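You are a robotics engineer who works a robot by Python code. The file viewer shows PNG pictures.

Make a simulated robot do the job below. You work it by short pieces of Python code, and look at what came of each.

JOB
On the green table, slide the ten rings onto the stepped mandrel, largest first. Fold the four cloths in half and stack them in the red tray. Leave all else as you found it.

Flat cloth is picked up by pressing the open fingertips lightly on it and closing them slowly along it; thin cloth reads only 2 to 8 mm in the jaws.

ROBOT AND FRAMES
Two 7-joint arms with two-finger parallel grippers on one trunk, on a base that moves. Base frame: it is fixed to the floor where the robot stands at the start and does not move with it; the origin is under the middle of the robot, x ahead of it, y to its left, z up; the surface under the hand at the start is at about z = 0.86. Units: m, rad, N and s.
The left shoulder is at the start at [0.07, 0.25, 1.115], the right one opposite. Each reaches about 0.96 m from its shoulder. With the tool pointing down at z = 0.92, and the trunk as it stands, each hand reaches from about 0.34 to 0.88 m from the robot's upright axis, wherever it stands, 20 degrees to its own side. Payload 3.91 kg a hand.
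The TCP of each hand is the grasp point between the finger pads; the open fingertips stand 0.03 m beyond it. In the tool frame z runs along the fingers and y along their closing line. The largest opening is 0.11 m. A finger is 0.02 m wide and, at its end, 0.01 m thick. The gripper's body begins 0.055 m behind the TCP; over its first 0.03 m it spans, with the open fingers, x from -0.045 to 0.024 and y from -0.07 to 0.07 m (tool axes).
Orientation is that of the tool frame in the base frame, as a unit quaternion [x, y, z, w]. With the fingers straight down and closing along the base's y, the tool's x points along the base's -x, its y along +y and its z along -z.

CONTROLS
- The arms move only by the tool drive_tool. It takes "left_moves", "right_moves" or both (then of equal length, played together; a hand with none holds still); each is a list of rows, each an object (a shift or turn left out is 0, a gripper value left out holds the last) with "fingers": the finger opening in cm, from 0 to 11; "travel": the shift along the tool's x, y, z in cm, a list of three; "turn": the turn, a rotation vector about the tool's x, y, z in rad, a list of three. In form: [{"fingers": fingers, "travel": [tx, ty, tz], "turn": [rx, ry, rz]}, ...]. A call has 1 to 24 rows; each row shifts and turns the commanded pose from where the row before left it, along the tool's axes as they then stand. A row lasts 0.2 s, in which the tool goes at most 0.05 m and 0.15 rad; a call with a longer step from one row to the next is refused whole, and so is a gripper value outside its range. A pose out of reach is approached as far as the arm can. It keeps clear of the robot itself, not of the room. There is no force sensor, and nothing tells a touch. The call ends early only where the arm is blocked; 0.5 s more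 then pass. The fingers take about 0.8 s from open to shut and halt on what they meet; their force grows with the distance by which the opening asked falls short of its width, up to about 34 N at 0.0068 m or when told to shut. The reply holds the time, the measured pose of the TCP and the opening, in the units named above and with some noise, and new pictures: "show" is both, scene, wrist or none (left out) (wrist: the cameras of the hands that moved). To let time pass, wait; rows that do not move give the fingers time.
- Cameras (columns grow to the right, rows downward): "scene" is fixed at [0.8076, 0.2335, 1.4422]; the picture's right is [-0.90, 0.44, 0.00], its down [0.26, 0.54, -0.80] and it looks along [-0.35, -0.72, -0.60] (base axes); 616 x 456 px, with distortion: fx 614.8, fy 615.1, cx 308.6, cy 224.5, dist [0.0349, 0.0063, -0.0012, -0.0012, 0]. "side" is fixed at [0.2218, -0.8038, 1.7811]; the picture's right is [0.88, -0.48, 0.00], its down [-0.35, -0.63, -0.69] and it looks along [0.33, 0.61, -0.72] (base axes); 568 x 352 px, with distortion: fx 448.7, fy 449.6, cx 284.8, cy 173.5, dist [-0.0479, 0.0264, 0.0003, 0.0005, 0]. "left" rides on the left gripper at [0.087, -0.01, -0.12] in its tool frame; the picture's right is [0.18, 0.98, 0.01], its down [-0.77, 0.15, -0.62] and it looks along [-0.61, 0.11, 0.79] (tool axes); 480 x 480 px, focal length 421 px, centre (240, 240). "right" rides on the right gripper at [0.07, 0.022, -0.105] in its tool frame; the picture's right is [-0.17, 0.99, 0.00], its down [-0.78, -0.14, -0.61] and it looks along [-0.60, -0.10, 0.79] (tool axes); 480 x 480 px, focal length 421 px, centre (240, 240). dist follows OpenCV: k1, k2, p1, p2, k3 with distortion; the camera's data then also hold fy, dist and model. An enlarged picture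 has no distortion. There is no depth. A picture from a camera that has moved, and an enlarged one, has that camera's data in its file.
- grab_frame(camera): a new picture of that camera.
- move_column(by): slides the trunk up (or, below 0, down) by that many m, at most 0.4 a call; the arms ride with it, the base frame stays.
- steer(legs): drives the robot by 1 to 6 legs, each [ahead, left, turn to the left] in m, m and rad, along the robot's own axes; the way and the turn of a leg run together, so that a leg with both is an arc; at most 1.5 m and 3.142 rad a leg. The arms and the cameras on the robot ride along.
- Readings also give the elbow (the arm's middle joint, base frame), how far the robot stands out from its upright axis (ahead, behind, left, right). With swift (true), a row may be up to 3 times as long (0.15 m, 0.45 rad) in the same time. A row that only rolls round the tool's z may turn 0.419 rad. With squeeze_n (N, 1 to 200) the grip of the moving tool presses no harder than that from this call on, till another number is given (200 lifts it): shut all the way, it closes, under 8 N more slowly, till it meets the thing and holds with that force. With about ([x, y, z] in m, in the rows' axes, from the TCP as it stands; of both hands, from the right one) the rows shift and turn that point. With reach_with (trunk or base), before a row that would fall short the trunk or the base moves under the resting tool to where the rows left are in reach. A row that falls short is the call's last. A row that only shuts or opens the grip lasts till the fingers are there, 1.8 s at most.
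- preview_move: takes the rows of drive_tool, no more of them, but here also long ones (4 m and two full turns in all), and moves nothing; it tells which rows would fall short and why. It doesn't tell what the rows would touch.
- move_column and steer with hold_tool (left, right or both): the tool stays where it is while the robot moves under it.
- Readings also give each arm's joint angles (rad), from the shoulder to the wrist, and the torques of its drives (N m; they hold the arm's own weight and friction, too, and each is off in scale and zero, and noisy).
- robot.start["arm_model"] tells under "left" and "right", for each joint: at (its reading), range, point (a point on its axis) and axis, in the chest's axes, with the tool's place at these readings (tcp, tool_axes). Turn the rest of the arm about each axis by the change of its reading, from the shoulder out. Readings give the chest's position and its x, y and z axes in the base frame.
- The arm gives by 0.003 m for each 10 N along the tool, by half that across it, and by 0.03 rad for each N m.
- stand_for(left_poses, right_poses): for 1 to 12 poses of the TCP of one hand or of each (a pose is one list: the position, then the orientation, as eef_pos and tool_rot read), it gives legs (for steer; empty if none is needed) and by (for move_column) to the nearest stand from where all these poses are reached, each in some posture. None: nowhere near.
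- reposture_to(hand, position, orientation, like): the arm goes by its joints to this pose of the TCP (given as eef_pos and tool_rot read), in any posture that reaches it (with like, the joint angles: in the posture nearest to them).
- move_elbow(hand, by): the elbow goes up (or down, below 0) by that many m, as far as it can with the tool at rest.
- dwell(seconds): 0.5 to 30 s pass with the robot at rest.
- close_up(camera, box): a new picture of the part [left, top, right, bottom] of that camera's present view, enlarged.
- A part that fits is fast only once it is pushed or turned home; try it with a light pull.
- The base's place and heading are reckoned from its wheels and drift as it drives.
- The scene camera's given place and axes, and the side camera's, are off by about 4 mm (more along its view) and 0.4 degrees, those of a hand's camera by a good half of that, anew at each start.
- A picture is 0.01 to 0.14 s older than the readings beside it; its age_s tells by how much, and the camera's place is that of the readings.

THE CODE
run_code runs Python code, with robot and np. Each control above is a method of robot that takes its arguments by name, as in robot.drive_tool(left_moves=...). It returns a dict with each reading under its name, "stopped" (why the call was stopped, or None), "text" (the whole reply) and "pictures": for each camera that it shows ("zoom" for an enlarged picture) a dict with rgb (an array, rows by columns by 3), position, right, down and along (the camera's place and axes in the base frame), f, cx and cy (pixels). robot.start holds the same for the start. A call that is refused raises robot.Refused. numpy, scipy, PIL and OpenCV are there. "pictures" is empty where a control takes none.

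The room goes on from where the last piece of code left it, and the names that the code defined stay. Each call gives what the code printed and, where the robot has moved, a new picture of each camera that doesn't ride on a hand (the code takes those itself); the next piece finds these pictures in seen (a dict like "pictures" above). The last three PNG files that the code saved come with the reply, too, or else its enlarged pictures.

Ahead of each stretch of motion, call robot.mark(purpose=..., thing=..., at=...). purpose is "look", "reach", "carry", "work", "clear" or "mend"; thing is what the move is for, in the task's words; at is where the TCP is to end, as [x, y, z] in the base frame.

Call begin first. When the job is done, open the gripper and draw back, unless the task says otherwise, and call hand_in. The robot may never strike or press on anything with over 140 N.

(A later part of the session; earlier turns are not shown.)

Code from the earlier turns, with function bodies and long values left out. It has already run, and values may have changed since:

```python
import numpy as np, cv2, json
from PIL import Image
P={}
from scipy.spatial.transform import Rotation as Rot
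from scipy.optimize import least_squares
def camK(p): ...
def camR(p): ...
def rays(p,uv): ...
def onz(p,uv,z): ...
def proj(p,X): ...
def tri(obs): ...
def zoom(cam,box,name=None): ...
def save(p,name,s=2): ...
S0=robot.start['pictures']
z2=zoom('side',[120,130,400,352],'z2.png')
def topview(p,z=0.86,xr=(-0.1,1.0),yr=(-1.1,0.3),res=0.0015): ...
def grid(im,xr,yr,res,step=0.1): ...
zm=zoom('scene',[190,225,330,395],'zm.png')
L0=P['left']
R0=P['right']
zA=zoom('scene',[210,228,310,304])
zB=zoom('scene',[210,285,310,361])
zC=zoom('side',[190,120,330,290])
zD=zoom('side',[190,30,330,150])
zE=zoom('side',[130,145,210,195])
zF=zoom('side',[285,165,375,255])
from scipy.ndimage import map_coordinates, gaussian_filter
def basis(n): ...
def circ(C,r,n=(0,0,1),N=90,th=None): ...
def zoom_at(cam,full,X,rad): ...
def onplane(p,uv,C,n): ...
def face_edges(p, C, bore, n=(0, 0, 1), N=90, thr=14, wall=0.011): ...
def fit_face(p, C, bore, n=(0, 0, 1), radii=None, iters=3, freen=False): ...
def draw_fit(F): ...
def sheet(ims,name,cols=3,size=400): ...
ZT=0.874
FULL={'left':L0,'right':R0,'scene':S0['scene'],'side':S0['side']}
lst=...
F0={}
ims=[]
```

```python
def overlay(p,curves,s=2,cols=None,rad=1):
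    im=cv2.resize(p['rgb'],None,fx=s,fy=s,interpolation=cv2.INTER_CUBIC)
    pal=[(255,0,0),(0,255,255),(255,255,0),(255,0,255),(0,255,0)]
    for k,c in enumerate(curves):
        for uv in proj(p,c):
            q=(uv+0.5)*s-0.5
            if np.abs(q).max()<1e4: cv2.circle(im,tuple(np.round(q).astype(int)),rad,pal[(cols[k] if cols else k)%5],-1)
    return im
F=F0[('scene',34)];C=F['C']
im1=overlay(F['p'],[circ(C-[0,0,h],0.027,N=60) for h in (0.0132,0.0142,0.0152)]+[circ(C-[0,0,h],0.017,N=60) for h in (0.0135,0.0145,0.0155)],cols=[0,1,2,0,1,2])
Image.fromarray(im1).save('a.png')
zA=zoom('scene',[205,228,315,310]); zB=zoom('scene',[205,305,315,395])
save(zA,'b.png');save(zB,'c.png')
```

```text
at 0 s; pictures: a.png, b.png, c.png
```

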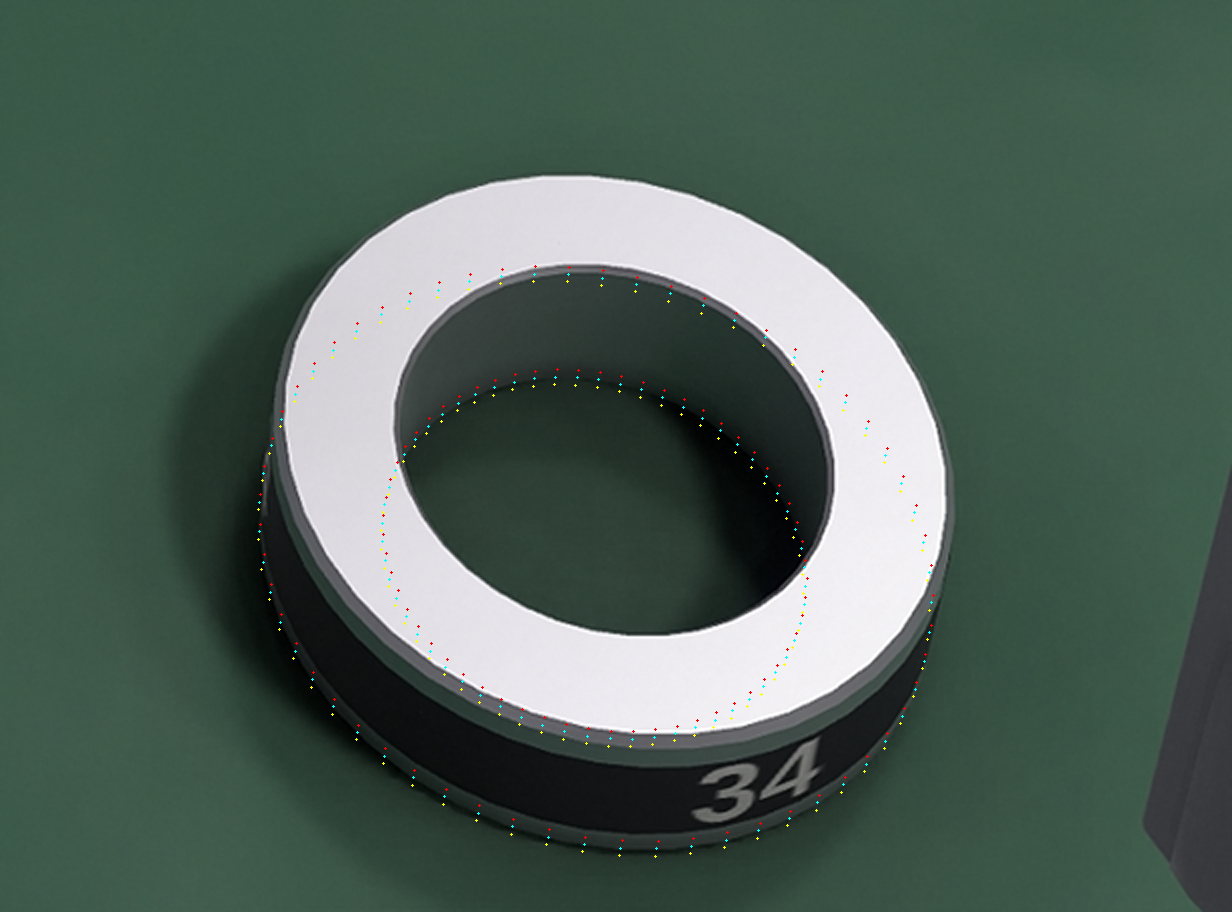

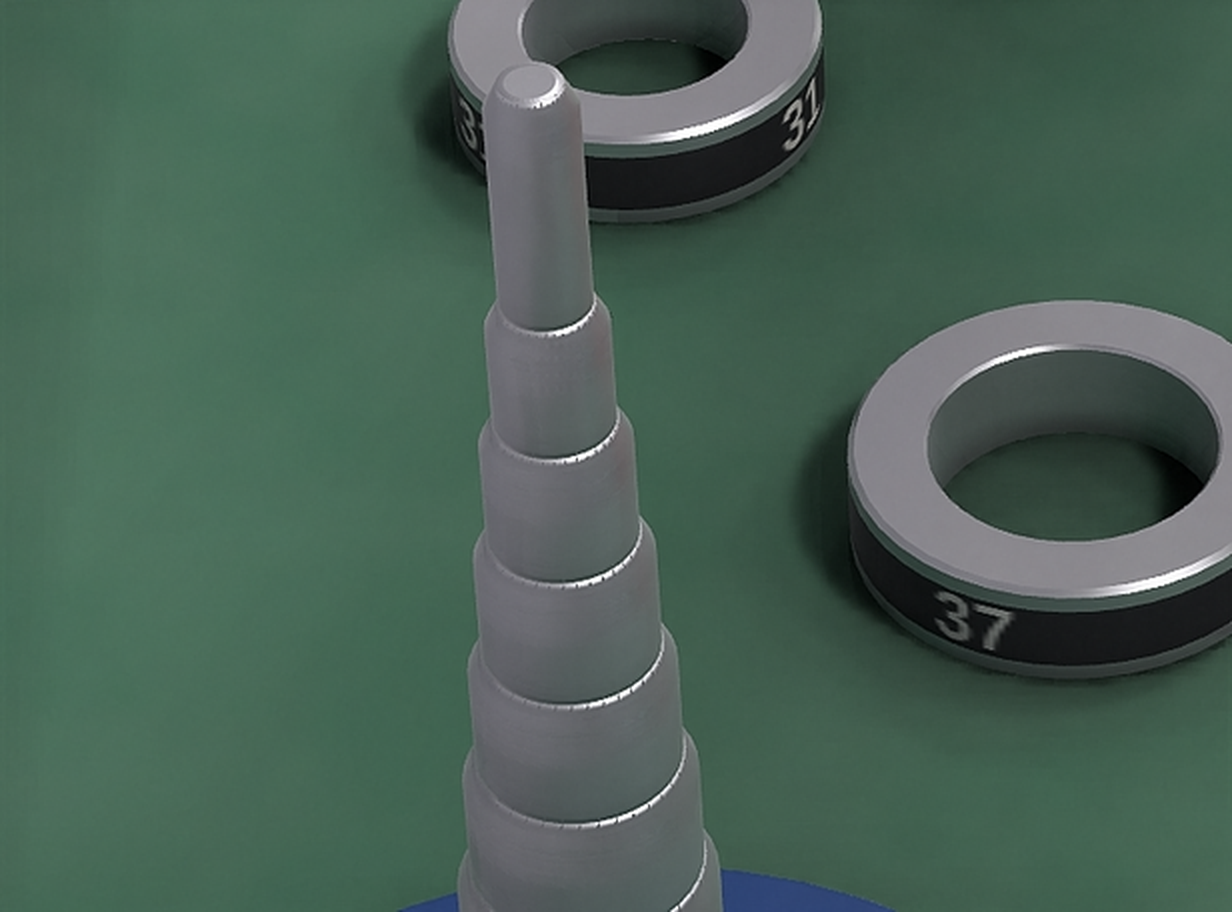

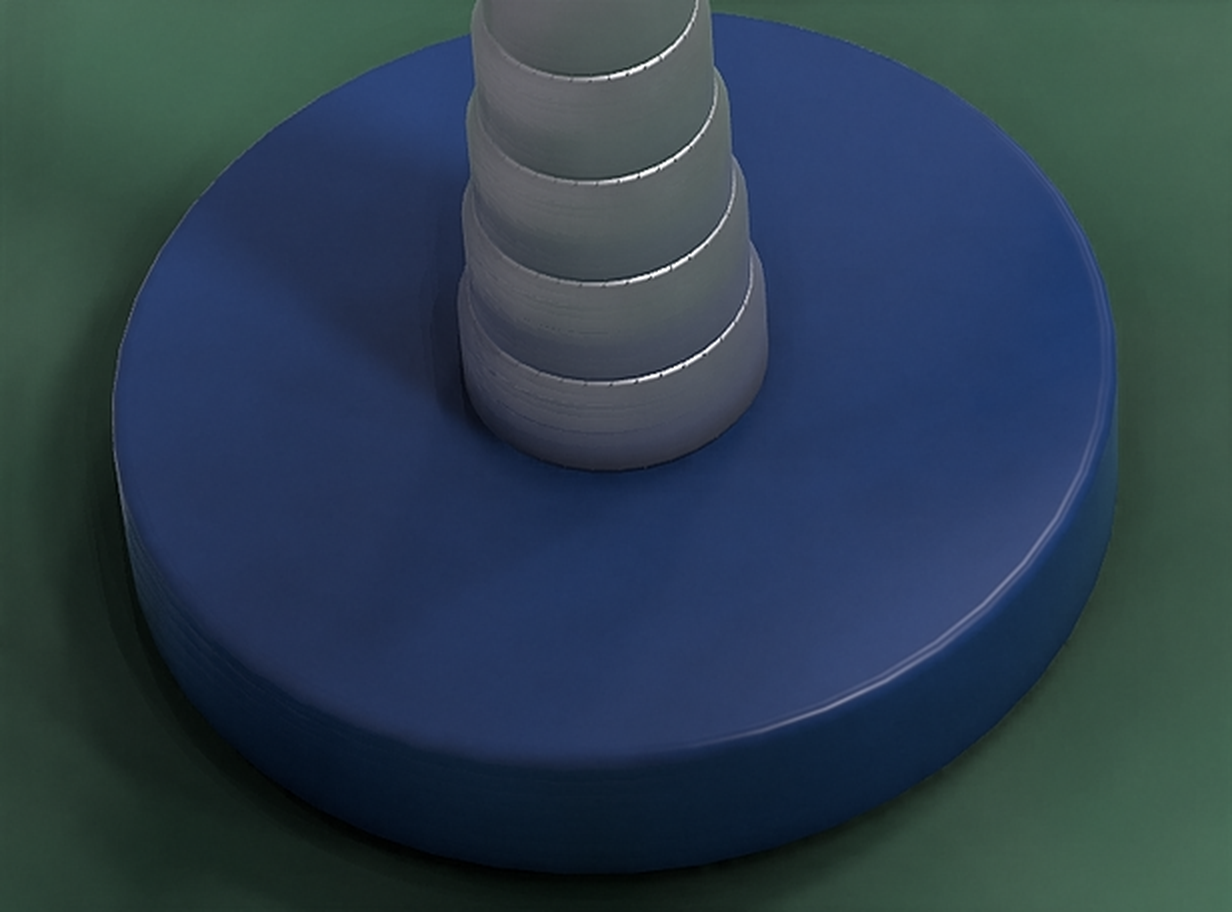

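```python
def h2(pts): return (np.array(pts,float)+0.5)/2-0.5
top=h2([(200,195),(300,103),(400,53),(800,27),(900,62),(1000,127),(1080,220),(135,295)])
bot=h2([(200,715),(300,795),(450,855),(600,873),(800,842),(950,765),(1070,640)])
s0=h2([(465,385),(500,437),(560,466),(620,470),(680,456),(740,418),(766,360)])
def rr(p,uv,C): return np.linalg.norm(onplane(p,uv,C,[0,0,1])-C,axis=1)
def f(x):
    cx,cy,R,zt,r0=x
    return np.r_[rr(zB,top,np.array([cx,cy,zt-0.0005]))-R+0.0005,rr(zB,bot,np.array([cx,cy,0.8595]))-R,rr(zB,s0,np.array([cx,cy,zt]))-r0]*1000
s=least_squares(f,[0.64,-0.25,0.06,0.88,0.018]);print(s.x,s.fun.round(2))
Mx,My,Rb,Zb,r0=s.x
lines=[(zB,[(510,360),(590,380),(680,362),(735,318)]),(zB,[(510,265),(590,283),(680,260),(720,220)]),(zB,[(510,163),(590,181),(660,163),(700,130)]),(zB,[(520,64),(590,77),(650,60),(685,28)]),
(zA,[(510,812),(570,823),(630,810),(675,772)]),(zA,[(510,693),(570,704),(620,693),(655,662)]),(zA,[(510,570),(565,582),(610,570),(635,545)]),(zA,[(515,449),(560,458),(600,445)]),(zA,[(520,323),(550,330),(585,318)])]
for k,(p,pts) in enumerate(lines):
    r=r0-0.0015*(k+1)
    s=least_squares(lambda x:(rr(p,h2(pts),np.array([Mx,My,x[0]]))-r)*1000,[Zb+0.015*(k+1)]);print(k+1,round(s.x[0]-Zb,4),s.fun.round(2))
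s=least_squares(lambda x:proj(zA,[Mx,My,x[0]])-h2([(529,81)])[0],[1.04]);print('tip',s.x[0]-Zb,s.fun)
# tray
for nm,p,uv in [('side',zC,(80/2,490/2)),('side',zC,(441/2,456/2))]:
    for z in (0.89,0.90,0.91): print(z,onz(p,uv,z))
```

```text
[ 0.63679577 -0.25256179  0.06017374  0.87956872  0.01802732] [-0.28  0.33  0.07 -0.31 -0.17 -0.18  0.23  0.15  0.13 -0.3  -0.38 -0.13
  0.33  0.23  0.28  0.27  0.08  0.   -0.18 -0.24  0.1  -0.04]
1 0.0139 [ 0.62 -0.14 -0.28 -0.06]
2 0.0287 [ 0.75 -0.12 -0.28 -0.37]
3 0.0439 [ 0.67 -0.03 -0.32 -0.28]
4 0.0591 [ 0.41  0.03 -0.2  -0.32]
5 0.0741 [ 0.65 -0.02 -0.34 -0.35]
6 0.0891 [ 0.46 -0.09 -0.13 -0.28]
7 0.1044 [ 0.29  0.01 -0.11 -0.29]
8 0.1193 [ 0.13 -0.   -0.11]
9 0.1346 [-0.04  0.07 -0.05]
tip 0.16168514982369708 [ 3.37125123 -0.23400238]
0.89 [ 0.22338649 -0.07821213  0.89      ]
0.9 [ 0.22336869 -0.08635474  0.9       ]
0.91 [ 0.22335089 -0.09449734  0.91      ]
0.89 [ 0.41911504 -0.15703576  0.89      ]
0.9 [ 0.41690076 -0.16429381  0.9       ]
0.91 [ 0.41468647 -0.17155185  0.91      ]
at 0 s; pictures: none, as the robot has not moved
```

```python
def pose(r,h): return np.array(r[h+'_eef_pos'],float),Rot.from_quat(r[h+'_tool_rot']).as_matrix()
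ims=[];ZF={}
for h in('left','right'):
    r=robot.grab_frame(camera=h); p=r['pictures'][h]; T,Rm=pose(r,h)
    print(h,list(r.keys()))
    print('cam in tool',Rm.T@(p['position']-T),(camR(p)@Rm).round(4))
    for sg in(-1,1):
        pts=[T+Rm@np.array([x,sg*0.055,z]) for x in np.linspace(-0.01,0.01,11) for z in (0.03,)]+[T+Rm@np.array([x,sg*0.055,z]) for x in (-0.01,0.01) for z in np.linspace(-0.02,0.03,26)]
        pz=zoom_at(h,p,T+Rm@np.array([0,sg*0.055,0.018]),0.024); ZF[(h,sg)]=(pz,T,Rm)
        pz2=dict(pz); pz2['rgb']=np.clip(pz['rgb']*1.6,0,255).astype(np.uint8)
        ims.append(overlay(pz2,[np.array(pts)],s=1.4))
sheet(ims,'a.png',cols=2,size=672)
zT=zoom('side',[125,215,245,290]);save(zT,'b.png')
zU=zoom('scene',[480,250,600,350]);save(zU,'c.png',1.5)
```

```text
Traceback (most recent call last):
  File "code9", line 5, in <module>
    r=robot.grab_frame(camera=h); p=r['pictures'][h]; T,Rm=pose(r,h)
                                                           ~~~~^^^^^
  File "code9", line 2, in pose
    def pose(r,h): return np.array(r[h+'_eef_pos'],float),Rot.from_quat(r[h+'_tool_rot']).as_matrix()
                                   ~^^^^^^^^^^^^^^
KeyError: 'left_eef_pos'
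at 0 s; pictures: none, as the robot has not moved
```

```python
LAST=robot.start
print(r.keys(), r['text'])
ims=[];ZF={}
for h in('left','right'):
    r=robot.grab_frame(camera=h); p=r['pictures'][h]; T,Rm=pose(LAST,h)
    print('cam in tool',Rm.T@(p['position']-T),(camR(p)@Rm).round(4))
    for sg in(-1,1):
        pts=[T+Rm@np.array([x,sg*0.055,z]) for x in np.linspace(-0.01,0.01,11) for z in (0.03,)]+[T+Rm@np.array([x,sg*0.055,z]) for x in (-0.01,0.01) for z in np.linspace(-0.02,0.03,26)]
        pz=zoom_at(h,p,T+Rm@np.array([0,sg*0.055,0.018]),0.024); ZF[(h,sg)]=(pz,T,Rm)
        pz2=dict(pz); pz2['rgb']=np.clip(pz['rgb']*1.6,0,255).astype(np.uint8)
        ims.append(overlay(pz2,[np.array(pts)],s=1.4))
sheet(ims,'a.png',cols=2,size=672)
zT=zoom('side',[125,215,245,290]);save(zT,'b.png')
zU=zoom('scene',[480,250,600,350]);save(zU,'c.png',1.5)
```

```text
dict_keys(['stopped', 'text', 'taken', 'pictures']) taken
cam in tool [ 0.08665874 -0.01042158 -0.12024772] [[ 0.1809  0.9835  0.0071]
 [-0.774   0.1468 -0.616 ]
 [-0.6068  0.106   0.7877]]
cam in tool [ 0.07033257  0.02241005 -0.10498638] [[-0.1716  0.9852 -0.0033]
 [-0.7784 -0.1376 -0.6125]
 [-0.6039 -0.1025  0.7905]]
at 0 s; pictures: a.png, b.png, c.png
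```

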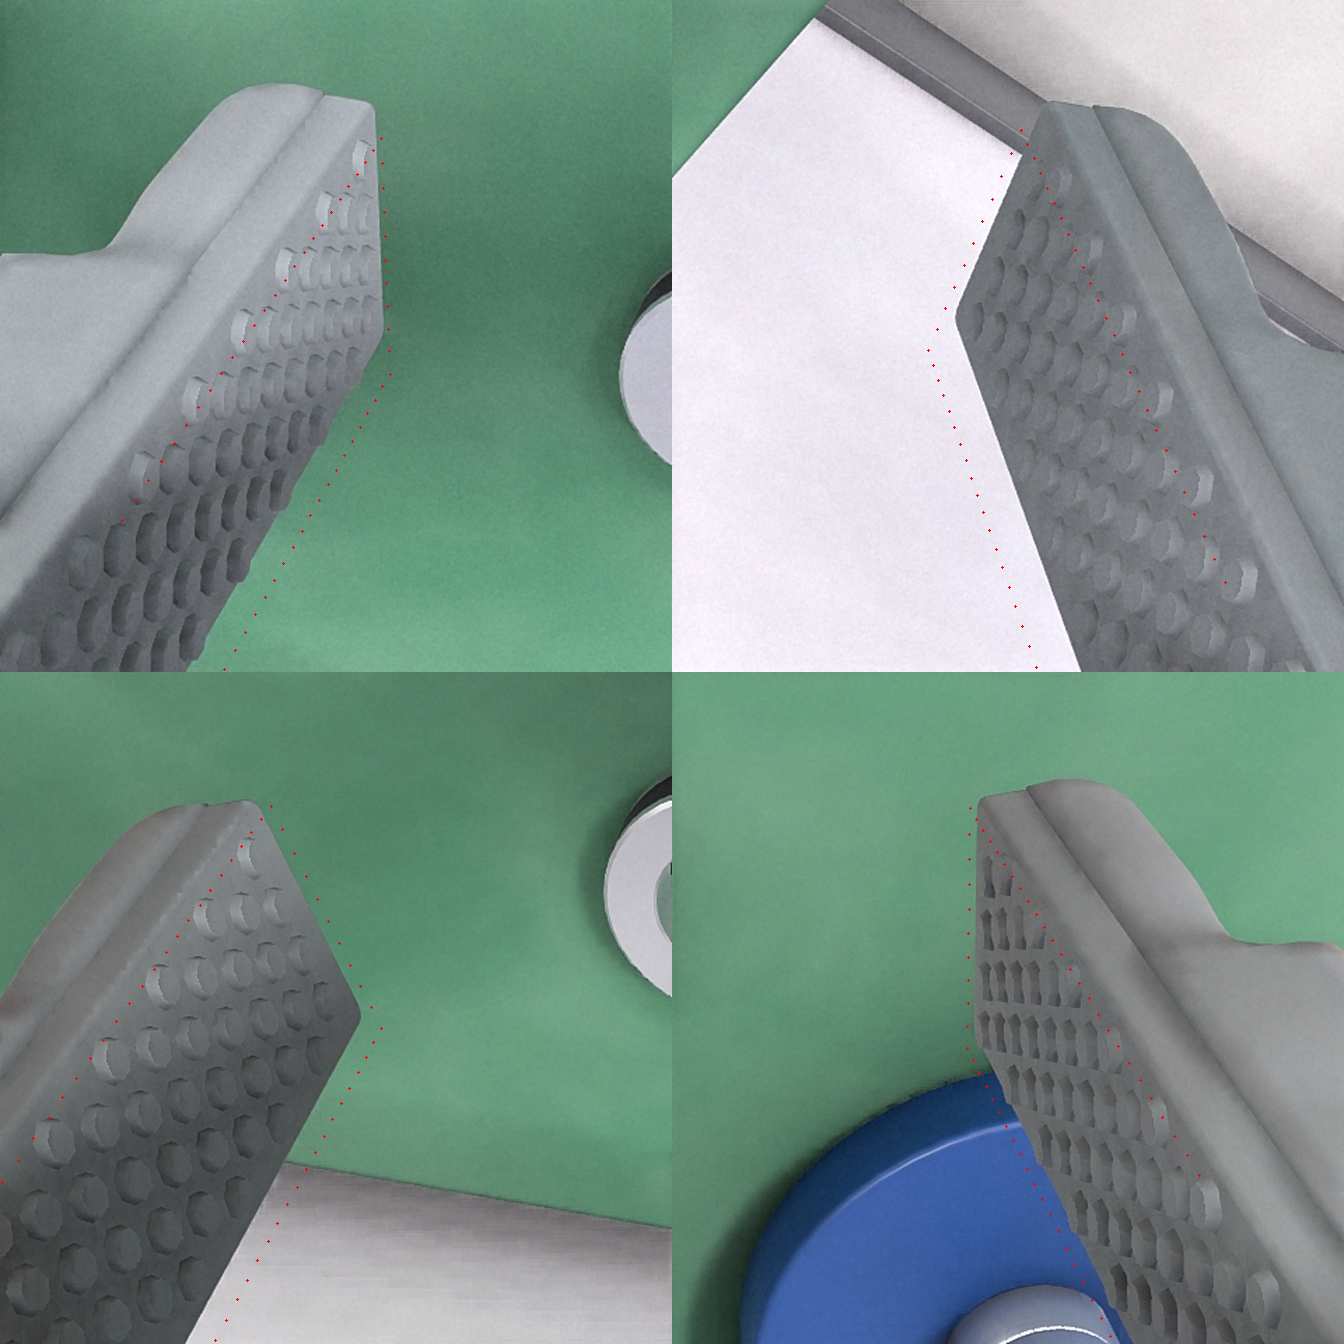

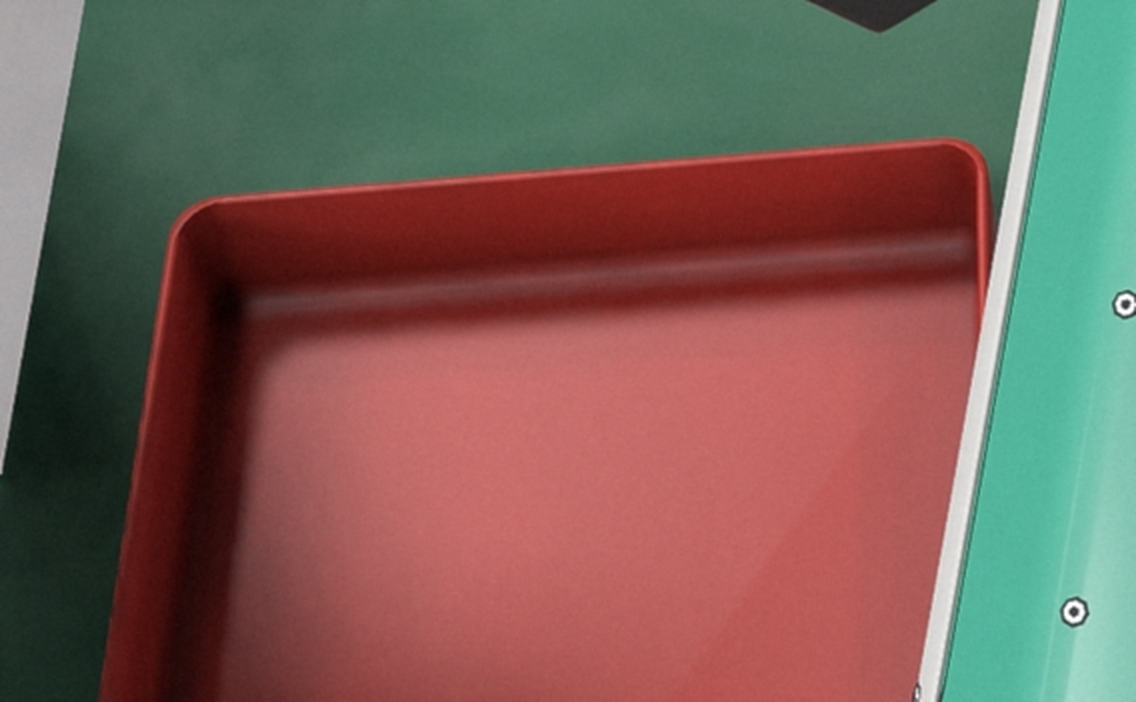

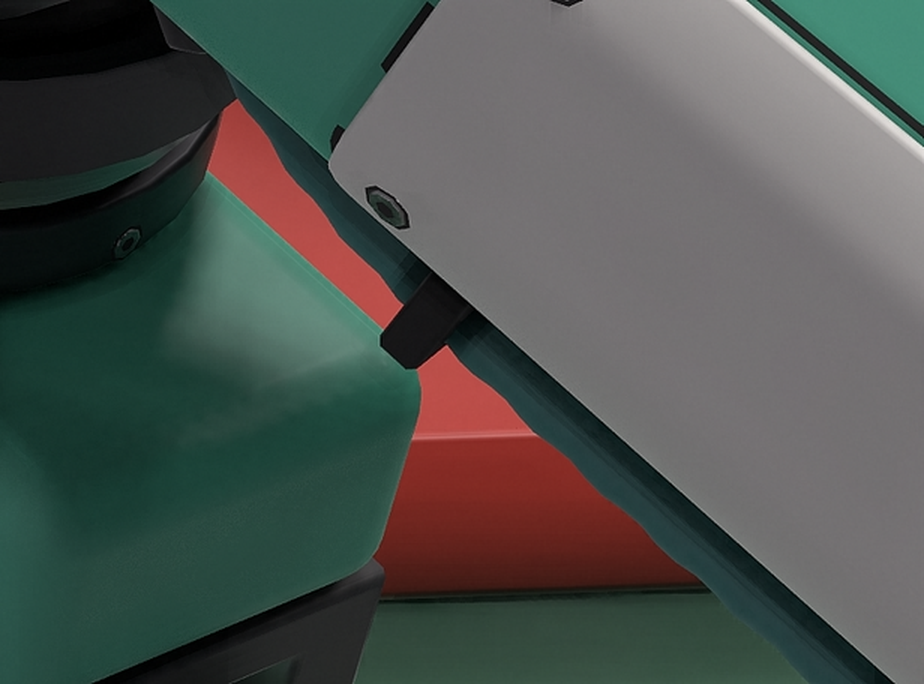

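```python
obs={'left':[(-1,0.01,(375,101)),(-1,-0.01,(385,336)),(1,0.01,(374,98)),(1,-0.01,(282,319))],
     'right':[(-1,0.01,(254,125)),(-1,-0.01,(363,345)),(1,0.01,(306,125)),(1,-0.01,(303,371))]}
CAMOFF={}
for h in obs:
    def f(x):
        out=[]
        for sg,xx,uv in obs[h]:
            pz,T,Rm=ZF[(h,sg)]; q=dict(pz); q['position']=pz['position']+Rm@x
            out+=list(proj(q,T+Rm@np.array([xx,sg*0.055,0.03]))-((np.array(uv)+0.5)/1.4-0.5))
        return out
    s=least_squares(f,np.zeros(3),x_scale=0.001);CAMOFF[h]=s.x;print(h,s.x*1000,np.round(s.fun,1))
B=onz(zU,(470/1.5,598/1.5),0.859);print(B)
s=least_squares(lambda x:proj(zU,[B[0]+x[1]*0.927,B[1]-x[1]*0.375,x[0]])-np.array([470,436])/1.5,[0.9,0]);print(s.x)
for uv in[(185,200),(985,140),(102,690)]:
    print(onz(zT,np.array(uv)/2,s.x[0]))
# table edges from side camera
print([onz(zC,np.array(uv)/2,0.859).round(3) for uv in[(83,161),(905,103),(2,620),(1065,695)]])
AM=robot.start['arm_model']
def fk(h,q,chest=None,axes=None):
    m=AM[h];Rr=np.eye(3);t=np.zeros(3);pts=[]
    for i in range(7):
        a=np.array(m['axis'][i]);a=a/np.linalg.norm(a);p=np.array(m['point'][i])
        pts.append(Rr@p+t)
        Ri=Rot.from_rotvec(a*(q[i]-m['at'][i])).as_matrix()
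        t=Rr@(p-Ri@p)+t;Rr=Rr@Ri
    T=Rr@np.array(m['tcp'])+t;A=Rr@np.array(m['tool_axes']).T
    c=np.array(LAST['chest position'] if chest is None else chest);Ax=np.array(LAST['chest axes'] if axes is None else axes).T
    return c+Ax@T,Ax@A,[c+Ax@p for p in pts]
for h in('left','right'):
    T,A,pts=fk(h,LAST[h+'_joint angles']);print(T,A.round(3),pts[3])
def ori(psi,th):
    p=np.radians(psi);t=np.radians(th)
    z=np.array([np.sin(t)*np.cos(p),np.sin(t)*np.sin(p),-np.cos(t)]);x=np.array([np.cos(t)*np.cos(p),np.cos(t)*np.sin(p),np.sin(t)])
    return np.c_[x,np.cross(z,x),z]
def ik(h,T,Rm,q0,chest=None,axes=None,w=0.02):
    rg=np.array(AM[h]['range']);q0=np.clip(np.array(q0,float),rg[:,0]+0.021,rg[:,1]-0.021)
    def f(q):
        t,a,_=fk(h,q,chest,axes);return np.r_[(t-T)*10,Rot.from_matrix(a@Rm.T).as_rotvec()*2,w*(q-q0)]
    s=least_squares(f,q0,bounds=(rg[:,0]+0.02,rg[:,1]-0.02))
    return s.x,np.linalg.norm(s.fun[:3])/10,np.linalg.norm(s.fun[3:6])/2
```

```text
left [-3.84417143 -0.18930399  1.50104949] [ 0.7 -2.4  0.   3.5  1.2 -2.3 -2.1  1.5]
right [-1.72968652 -0.09630713  1.84776185] [-1.1 -0.3  2.2  4.3 -0.4 -1.5 -0.6 -2.4]
[ 0.30998679 -0.11959355  0.859     ]
[0.90178348 0.00993709]
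[ 0.22857349 -0.08291781  0.90178348]
[ 0.41774053 -0.1643783   0.90178348]
[ 0.17107046 -0.21181451  0.90178348]
[array([0.307, 0.227, 0.859]), array([ 0.856, -0.003,  0.859]), array([ 0.158, -0.121,  0.859]), array([ 0.664, -0.451,  0.859])]
[ 0.57371613 -0.01476865  1.0713599 ] [[-1.     0.003  0.007]
 [ 0.003  1.    -0.   ]
 [-0.007 -0.    -1.   ]] [0.46196564 0.32308855 1.15647056]
[ 0.42731422 -0.37165989  1.10828084] [[-1.     0.002 -0.001]
 [ 0.002  1.    -0.002]
 [ 0.001 -0.002 -1.   ]] [ 0.21039359 -0.62460418  1.13718562]
at 0 s; pictures: none, as the robot has not moved
```

```python
CAMOFF={'left':np.array([-0.0024,-0.0002,0.0]),'right':np.array([-0.0003,-0.0001,0.0003])}
from scipy.spatial.transform import Slerp
def rows_from(T0,R0,Ts,Rs,fs=None):
    rows=[];T=np.array(T0,float);Rm=R0
    for i,(t,a) in enumerate(zip(Ts,Rs)):
        row={'travel':[float(v) for v in Rm.T@(t-T)*100],'turn':[float(v) for v in Rot.from_matrix(Rm.T@a).as_rotvec()]}
        if fs is not None and fs[i] is not None: row['fingers']=float(fs[i])
        rows.append(row);T=np.array(t,float);Rm=a
    return rows
RING={37:(0.530,-0.361),34:(0.516,-0.076),31:(0.547,-0.465),28:(0.457,-0.235),25:(0.380,-0.391),22:(0.454,-0.553),19:(0.688,-0.063),16:(0.603,-0.010),13:(0.360,0.142),10:(0.695,-0.143)}
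M0=np.array([Mx,My])
def show(h,xy,z,psi,th,q0):
    Rm=ori(psi,th);T=np.r_[xy,z]-Rm@np.array([-0.004,0,0.024])
    q,e,er=ik(h,T,Rm,q0);_,_,pts=fk(h,q)
    print(h,np.round(xy,2),z,psi,th,'q',q.round(2),'err %.4f %.3f'%(e,er),'elbow',pts[3].round(2),'wrist',pts[5].round(2));return q
qr=np.array(LAST['right_joint angles']);qr[6]=0.5;qr[5]=1.3
ql=np.array(LAST['left_joint angles']);ql[6]=0.5;ql[5]=1.3
for psi in(0,20,40):
    show('right',RING[37],0.867,psi,50,qr);show('right',M0,0.89,psi,50,qr);show('right',M0,1.06,psi,50,qr)
for b,psi in[(31,0),(28,55),(25,50),(22,0)]: show('right',RING[b],0.867,psi,45,qr)
for psi in(-40,-60):
    show('left',RING[34],0.867,psi,50,ql);show('left',M0,0.90,psi,50,ql);show('left',M0,1.06,psi,50,ql)
for b,psi in[(19,-50),(16,-50),(13,-50),(10,-50)]: show('left',RING[b],0.867,psi,45,ql)
```

```text
right [ 0.53 -0.36] 0.867 0 50 q [ 1.11  1.43 -1.45  2.35 -2.7   0.97  1.29] err 0.0000 0.000 elbow [ 0.14 -0.64  1.08] wrist [ 0.37 -0.36  1.01]
right [ 0.64 -0.25] 0.89 0 50 q [ 1.17  0.99 -1.34  2.11 -2.62  1.23  1.24] err 0.0000 0.000 elbow [ 0.29 -0.57  1.03] wrist [ 0.48 -0.25  1.03]
right [ 0.64 -0.25] 1.06 0 50 q [ 1.55  0.98 -1.3   2.11 -2.23  1.4   1.12] err 0.0000 0.000 elbow [ 0.31 -0.57  1.12] wrist [ 0.48 -0.25  1.2 ]
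right [ 0.53 -0.36] 0.867 20 50 q [ 1.19  1.53 -1.52  2.26 -2.39  0.58  0.79] err 0.0000 0.000 elbow [ 0.11 -0.65  1.1 ] wrist [ 0.38 -0.42  1.01]
right [ 0.64 -0.25] 0.89 20 50 q [ 1.14  1.1  -1.3   2.07 -2.39  0.88  0.82] err 0.0000 0.000 elbow [ 0.25 -0.6   1.04] wrist [ 0.49 -0.31  1.03]
right [ 0.64 -0.25] 1.06 20 50 q [ 1.52  1.09 -1.26  2.07 -2.    1.11  0.7 ] err 0.0000 0.000 elbow [ 0.27 -0.6   1.11] wrist [ 0.49 -0.31  1.2 ]
right [ 0.53 -0.36] 0.867 40 50 q [ 1.23  1.54 -1.54  2.12 -1.57  0.45 -0.22] err 0.0000 0.000 elbow [ 0.1  -0.65  1.11] wrist [ 0.41 -0.46  1.01]
right [ 0.64 -0.25] 0.89 40 50 q [ 1.22  1.15 -1.38  1.96 -1.88  0.64  0.17] err 0.0000 0.000 elbow [ 0.24 -0.61  1.06] wrist [ 0.51 -0.36  1.03]
right [ 0.64 -0.25] 1.06 40 50 q [ 1.49  1.14 -1.24  1.96 -1.62  0.96  0.15] err 0.0000 0.000 elbow [ 0.26 -0.61  1.11] wrist [ 0.51 -0.36  1.2 ]
right [ 0.55 -0.46] 0.867 0 45 q [ 1.26  1.57 -1.54  2.15 -2.35  0.75  0.93] err 0.0000 0.000 elbow [ 0.09 -0.65  1.11] wrist [ 0.4  -0.47  1.02]
right [ 0.46 -0.24] 0.867 55 45 q [ 1.2   1.42 -1.5   2.35 -1.81  0.62 -0.01] err 0.0000 0.000 elbow [ 0.15 -0.64  1.09] wrist [ 0.37 -0.36  1.02]
right [ 0.38 -0.39] 0.867 50 45 q [ 1.54  1.93 -1.86  2.32 -1.26  0.67 -0.76] err 0.0000 0.000 elbow [-0.05 -0.63  1.11] wrist [ 0.28 -0.5   1.02]
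right [ 0.45 -0.55] 0.867 0 45 q [ 1.48  1.9  -1.78  2.17 -2.1   0.57  0.53] err 0.0000 0.000 elbow [-0.04 -0.63  1.12] wrist [ 0.31 -0.55  1.02]
left [ 0.52 -0.08] 0.867 -40 50 q [ 1.14  0.42 -1.46  2.14 -2.68  1.23  1.05] err 0.0000 0.000 elbow [0.41 0.39 0.96] wrist [0.39 0.03 1.01]
left [ 0.64 -0.25] 0.9 -40 50 q [ 1.36 -0.03 -1.52  1.46 -2.47  1.02  0.98] err 0.0000 0.000 elbow [0.46 0.22 1.03] wrist [ 0.51 -0.15  1.04]
left [ 0.64 -0.25] 1.06 -40 50 q [ 1.65 -0.04 -1.44  1.46 -2.17  1.11  0.92] err 0.0000 0.000 elbow [0.47 0.22 1.15] wrist [ 0.51 -0.15  1.2 ]
left [ 0.52 -0.08] 0.867 -60 50 q [ 1.15  0.52 -1.42  2.08 -2.37  0.93  0.6 ] err 0.0000 0.000 elbow [0.4  0.43 0.97] wrist [0.44 0.06 1.01]
left [ 0.64 -0.25] 0.9 -60 50 q [ 1.37  0.04 -1.5   1.42 -2.13  0.78  0.47] err 0.0000 0.000 elbow [0.46 0.25 1.04] wrist [ 0.56 -0.11  1.04]
left [ 0.64 -0.25] 1.06 -60 50 q [ 1.61  0.03 -1.4   1.41 -1.88  0.93  0.42] err 0.0000 0.000 elbow [0.47 0.24 1.13] wrist [ 0.56 -0.11  1.2 ]
left [ 0.69 -0.06] 0.867 -50 45 q [ 1.33  0.4  -1.48  1.6  -2.1   0.83  0.43] err 0.0000 0.000 elbow [0.44 0.39 1.03] wrist [0.59 0.05 1.02]
left [ 0.6  -0.01] 0.867 -50 45 q [ 1.25  0.59 -1.44  1.94 -2.23  0.92  0.57] err 0.0000 0.000 elbow [0.4  0.46 1.01] wrist [0.51 0.1  1.02]
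left [0.36 0.14] 0.867 -50 45 q [ 0.94  1.23 -1.32  2.49 -2.09  0.75  0.36] err 0.0424 0.175 elbow [0.2  0.62 1.03] wrist [0.33 0.28 1.01]
left [ 0.7  -0.14] 0.867 -50 45 q [ 1.35  0.21 -1.51  1.44 -2.12  0.83  0.49] err 0.0000 0.000 elbow [0.46 0.31 1.03] wrist [ 0.6  -0.03  1.02]
at 0 s; pictures: none, as the robot has not moved
```

```python
from math import comb
def bez(Pc,s):
    Pc=np.array(Pc,float);n=len(Pc)-1;s=np.array(s)[:,None]
    return sum(comb(n,i)*(1-s)**(n-i)*s**i*Pc[i] for i in range(n+1))
def sstep(s,a=0,b=1):
    t=np.clip((np.array(s,float)-a)/(b-a),0,1);return t*t*(3-2*t)
def lin(s,a=0,b=1): return np.clip((np.array(s,float)-a)/(b-a),0,1)
def pt_of(Rm):
    y=Rm[:,1];psi=np.degrees(np.arctan2(y[0],-y[1]));f=np.array([np.cos(np.radians(psi)),np.sin(np.radians(psi)),0])
    return psi,np.degrees(np.arctan2(Rm[:,2]@f,-Rm[2,2]))
SS=np.linspace(0,1,301)
def seg(T0,R0,ctrl,psi1,th1,f0=None,f1=None,ow=(0,1),fw=(0,1),psi0=None,v=0.046):
    # dense Bezier stretch; the turn is spread over the window ow, the fingers over fw
    p0,t0=pt_of(R0)
    if psi0 is not None: p0=p0+360*np.round((psi0-p0)/360)
    else: p0=p0+360*np.round((psi1-p0)/360)
    E=Rot.from_matrix(ori(p0,t0).T@R0).as_rotvec()
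    w=lin(SS,*ow);Ts=bez([T0]+list(ctrl),SS)
    Rs=np.array([ori(p0+(psi1-p0)*k,t0+(th1-t0)*k)@Rot.from_rotvec(E*(1-k)).as_matrix() for k in w])
    fs=np.full(len(SS),np.nan) if f1 is None else f0+(f1-f0)*lin(SS,*fw)
    return dict(T=Ts,R=Rs,f=fs,v=np.full(len(SS),v))
def cat(*ss): return {k:np.concatenate([s[k] for s in ss]) for k in ss[0]}
def cost(d,wmax=0.14):
    dt=np.linalg.norm(np.diff(d['T'],axis=0),axis=1)/d['v'][1:]
    dr=Rot.from_matrix(np.einsum('nji,njk->nik',d['R'][:-1],d['R'][1:])).magnitude()/wmax
    return np.r_[0,np.cumsum(np.maximum(dt,dr)+1e-7)]
def sample(d,n=None,ease=True):
    c=cost(d);need=c[-1]
    if n is None: n=nrows(d,ease)
    w=np.ones(n)
    if ease and n>=3: w[0]=0.6;w[-1]=0.45
    u=np.cumsum(w)/w.sum()*need
    idx=np.interp(u,c,np.arange(len(c)))
    sl=Slerp(np.arange(len(c)),Rot.from_matrix(d['R']))
    Ts=np.array([np.interp(idx,np.arange(len(c)),d['T'][:,k]) for k in range(3)]).T
    fs=[None if np.isnan(d['f'][int(round(i))]) else d['f'][int(round(i))] for i in idx]
    return Ts,sl(idx).as_matrix(),fs
def nrows(d,ease=True):
    need=cost(d)[-1]
    return max(1,int(np.ceil(need+(0.95 if ease and need>1.05 else 0))))
CAMP={'left':np.array([0.087,-0.01,-0.12]),'right':np.array([0.07,0.022,-0.105])}
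def boxpts(x,y,z,st=0.008):
    g=[np.linspace(a,b,max(2,int(abs(b-a)/st)+2)) for a,b in(x,y,z)]
    return np.array(np.meshgrid(*g)).reshape(3,-1).T
def handpts(h,w):
    sp=np.array([[np.cos(a)*np.cos(b),np.sin(a)*np.cos(b),np.sin(b)] for a in np.linspace(0,6.28,14) for b in np.linspace(-1.5,1.5,9)])
    d={'fing':np.vstack([boxpts((-.01,.01),(sg*w/2,sg*(w/2+.01)),(0.0,.03),.005) for sg in(-1,1)]+[boxpts((-.011,.011),(sg*w/2,sg*(w/2+.016)),(-.055,0.005)) for sg in(-1,1)]),
       'body':np.vstack([boxpts((-.024,.024),(-.07,.07),(-.11,-.055)),boxpts((-.045,-.024),(-.03,.03),(-.115,-.055)),sp*0.05+[0,0,-.14],sp*0.065+[0,0,-.19]]),
       'cam':sp*0.024+CAMP[h]+np.array([0.6,0,-0.8])*0.008}
    return d
U=np.array([np.cos(np.radians(-22.9)),np.sin(np.radians(-22.9)),0]);V=np.array([-U[1],U[0],0])
TRAY=dict(u=(0.232,0.452),v=(-0.32,0.015),z=0.902)
NON=[0]
def clear(h,Ts,Rs,w,skip=(),held=None):
    out={}
    hp=handpts(h,w)
    if held: hp['ring']=np.array([-0.004,0,0.024])+np.zeros((1,3))
    for nm,pp in hp.items():
        X=np.concatenate([t+pp@a.T for t,a in zip(Ts,Rs)]);ex=(held/2000+0.012) if nm=='ring' else 0
        hgt=X[:,2]-0.8796;r=np.linalg.norm(X[:,:2]-M0,axis=1)
        rad=np.where(hgt<0,0.06,np.clip(0.018-0.1*hgt+0.0015,0.0045,1)+np.where(hgt<NON[0]*0.015,0.0105,0))
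        dm=np.hypot(np.maximum(r-rad-ex,0),np.maximum(hgt-0.162-(0.008 if ex else 0),0)).min()
        u=X@U;v=X@V;du=np.maximum(np.maximum(TRAY['u'][0]-u,u-TRAY['u'][1]),0);dv=np.maximum(np.maximum(TRAY['v'][0]-v,v-TRAY['v'][1]),0)
        dt=np.hypot(np.maximum(np.hypot(du,dv)-ex,0),np.maximum(X[:,2]-TRAY['z'],0)).min()
        dr=min([np.hypot(np.maximum(np.linalg.norm(X[:,:2]-np.array(c),axis=1)-b/2000-0.01-ex,0),np.maximum(X[:,2]-0.874,0)).min() for b,c in RING.items() if b not in skip]+[1])
        out[nm]='mand %.0f tray %.0f ring %.0f tab %.0f wall %.0f'%(dm*1e3,dt*1e3,dr*1e3,(X[:,2].min()-0.859)*1e3,(0.79-u.max())*1e3)
    return out
def build(ds,n=None,ease=True):
    if n is None: n=max(nrows(d,ease) for d in ds.values())
    mv={};sm={}
    for h,d in ds.items():
        Ts,Rs,fs=sample(d,n,ease);T0,R0=pose(LAST,h);mv[h+'_moves']=rows_from(T0,R0,Ts,Rs,fs);sm[h]=(Ts,Rs)
    return mv,sm
GOAL={}
def report(r):
    for h in('left','right'):
        T,Rm=pose(r,h);s=''
        if h in GOAL: s='err mm %s rot %s'%(((T-GOAL[h][0])*1000).round(1),np.degrees(Rot.from_matrix(Rm@GOAL[h][1].T).as_rotvec()).round(2))
        print(h,T.round(4),np.round(pt_of(Rm),1),'w',r[h+'_grip_width'],s,'q',np.round(r[h+'_joint angles'],2),'tq',np.round(r[h+'_joint torques'],1))
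    print('t',r['clock'],'stopped',r['stopped'],'chest',r['chest position'])
def go(mv,sm=None,quiet=False,**kw):
    global LAST
    n=len(next(iter(mv.values())))
    for i in range(0,n,24):
        r=robot.drive_tool(**{k:v[i:i+24] for k,v in mv.items()},**kw);LAST=r
        if r['stopped']: print(r['text']);break
    GOAL.clear()
    if sm:
        for h in sm: GOAL[h]=(sm[h][0][-1],sm[h][1][-1])
    if not quiet: report(r)
    return r
RC=np.array([-0.004,0,0.024])
def tcp_for(c,psi,th): return np.array(c,float)-ori(psi,th)@RC
T0,R0_=pose(LAST,'right')
pre=tcp_for([*RING[37],0.8665+0.05],15,50)
d=seg(T0,R0_,[T0+[0.0,-0.02,-0.03],pre+[-0.03,-0.02,0.07],pre],15,50,11,8.5,psi0=180,fw=(0.4,0.9))
mv,sm=build({'right':d});print(len(mv['right_moves']));print(clear('right',*sm['right'],0.11))
print(robot.preview_move(**mv)['text'])
```

```text
23
{'fing': 'mand 103 tray 100 ring 38 tab 49 wall 110', 'body': 'mand 165 tray 89 ring 76 tab 77 wall 110', 'cam': 'mand 182 tray 196 ring 168 tab 181 wall 149'}
every row is in reach
at 0 s; pictures: scene, side
```

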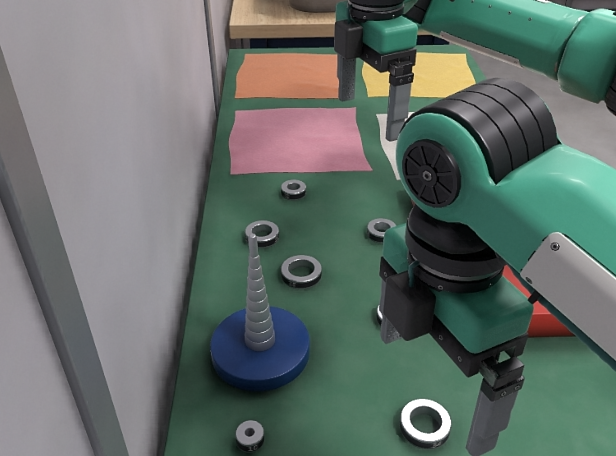

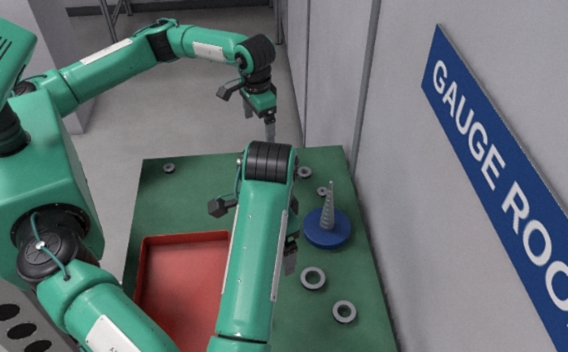

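```python
TL,RL=pose(LAST,'left')
preL=tcp_for([*RING[34],0.8665+0.05],-55,50)
dL=seg(TL,RL,[TL+[-0.02,0.01,-0.02],preL+[-0.015,0.02,0.06],preL],305,50,11,8.2,psi0=180,fw=(0.4,0.9))
mv,sm=build({'right':d,'left':dL});print(len(mv['right_moves']));print(clear('left',*sm['left'],0.11))
pv=robot.preview_move(**mv)['text'];print(pv)
assert 'every row is in reach' in pv
robot.mark(purpose='reach',thing='ring 37 (right hand) and ring 34 (left hand)',at=[float(v) for v in pre])
r=go(mv,sm)
def cam(h):
    p=robot.grab_frame(camera=h)['pictures'][h];return fixcam(h,p)
def fixcam(h,p):
    p=dict(p);T,Rm=pose(LAST,h);p['position']=np.array(p['position'])+Rm@CAMOFF[h];return p
pr=cam('right');pl=cam('left')
sheet([pr['rgb'],pl['rgb']],'a.png',cols=2,size=700)
```

```text
23
{'fing': 'mand 169 tray 63 ring 43 tab 49 wall 201', 'body': 'mand 185 tray 108 ring 86 tab 77 wall 180', 'cam': 'mand 228 tray 216 ring 191 tab 204 wall 260'}
every row is in reach
left [ 0.506  -0.0619  0.9355] [-55.3  50. ] w 0.0821 err mm [-0.9  1.1  0.5] rot [-0.08  0.1  -0.28] q [ 1.32  0.51 -1.48  2.15 -2.36  0.99  0.81] tq [21.3  1.2 11.2  3.4 -0.8 -0.5  0.1]
right [ 0.5132 -0.3644  0.9359] [15.1 50.1] w 0.0849 err mm [-1.5  0.7  0.9] rot [-0.03 -0.14  0.07] q [ 1.2   1.55 -1.39  2.34 -2.32  0.75  0.84] tq [10.4  5.5  8.   1.5 -0.4 -0.5  0. ]
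t 6.1 stopped None chest [0.0032, -0.0012, 1.115]
at 6 s; pictures: scene, side, a.png
```

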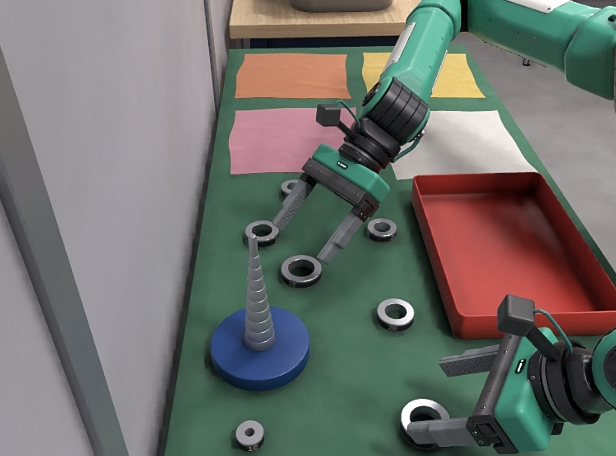

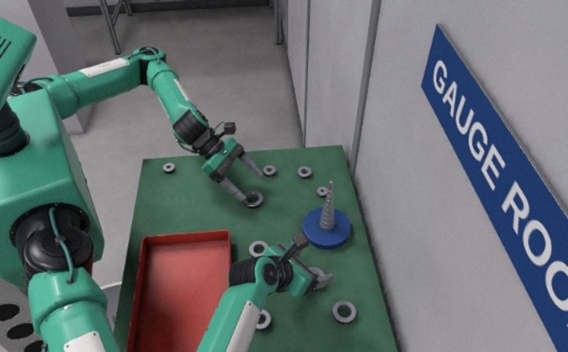

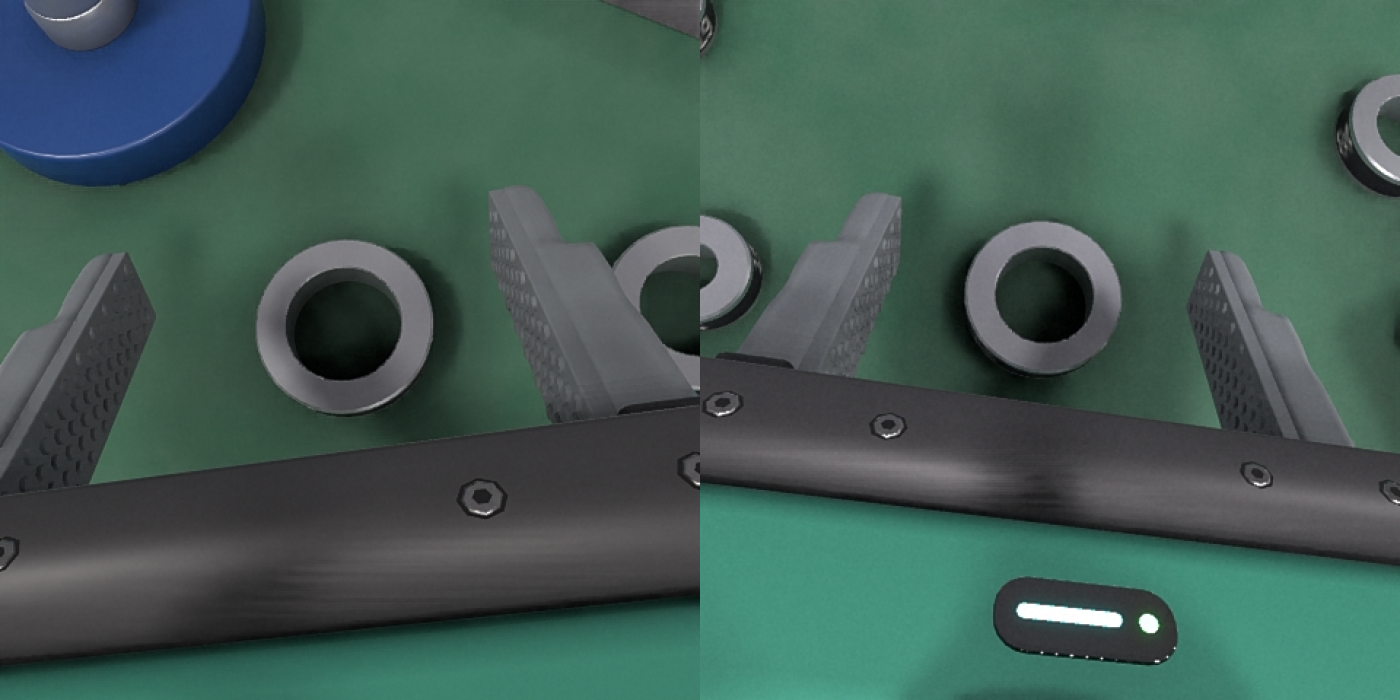

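```python
def hzoom(h,full,X,rad): 
    return fixcam(h,zoom_at(h,full,X,rad))
def radii(b): return ((b+0.95)/2000,(b+18.4)/2000)
def meas_ring(h,b,Xg,full=None,freen=False):
    full=cam(h) if full is None else full
    p=hzoom(h,full,Xg,b/2000+0.017)
    F=fit_face(p,Xg,b/1000,iters=2)
    F1=fit_face(p,F['C'],b/1000,radii=radii(b),freen=freen)
    F2=fit_face(p,F1['C'],b/1000,iters=1)
    print(h,b,'top centre',F1['C'].round(4),'n',F1['n'].round(3),'mad %.3f n %d'%(F1['mad'],F1['nin']),'free di %.2f do %.2f'%(F2['ri']*2000,F2['ro']*2000))
    return F1
Fr=meas_ring('right',37,onz(pr,(345*480/700,326*480/700),0.872),pr)
Fl=meas_ring('left',34,onz(pl,(343*480/700,296*480/700),0.874),pl)
sheet([draw_fit(Fr),draw_fit(Fl)],'a.png',cols=2,size=600)
ims=[];ZF2={}
for h,p in(('left',pl),('right',pr)):
    T,Rm=pose(LAST,h);w=LAST[h+'_grip_width']/2
    for sg in(-1,1):
        pts=[T+Rm@np.array([x,sg*w,z]) for x in np.linspace(-0.01,0.01,11) for z in (0.03,)]+[T+Rm@np.array([x,sg*w,z]) for x in (-0.01,0.01) for z in np.linspace(-0.02,0.03,26)]
        pz=hzoom(h,p,T+Rm@np.array([0,sg*w,0.018]),0.024); ZF2[(h,sg)]=(pz,T,Rm,w)
        pz2=dict(pz); pz2['rgb']=np.clip(pz['rgb']*1.6,0,255).astype(np.uint8)
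        ims.append(overlay(pz2,[np.array(pts)],s=1.4))
sheet(ims,'b.png',cols=2,size=672)
```

```text
right 37 top centre [ 0.5306 -0.3598  0.8695] n [0. 0. 1.] mad 0.076 n 91 free di 38.01 do 55.38
left 34 top centre [ 0.5173 -0.0835  0.8768] n [0. 0. 1.] mad 0.010 n 107 free di 34.91 do 52.41
at 6 s; pictures: a.png, b.png
```

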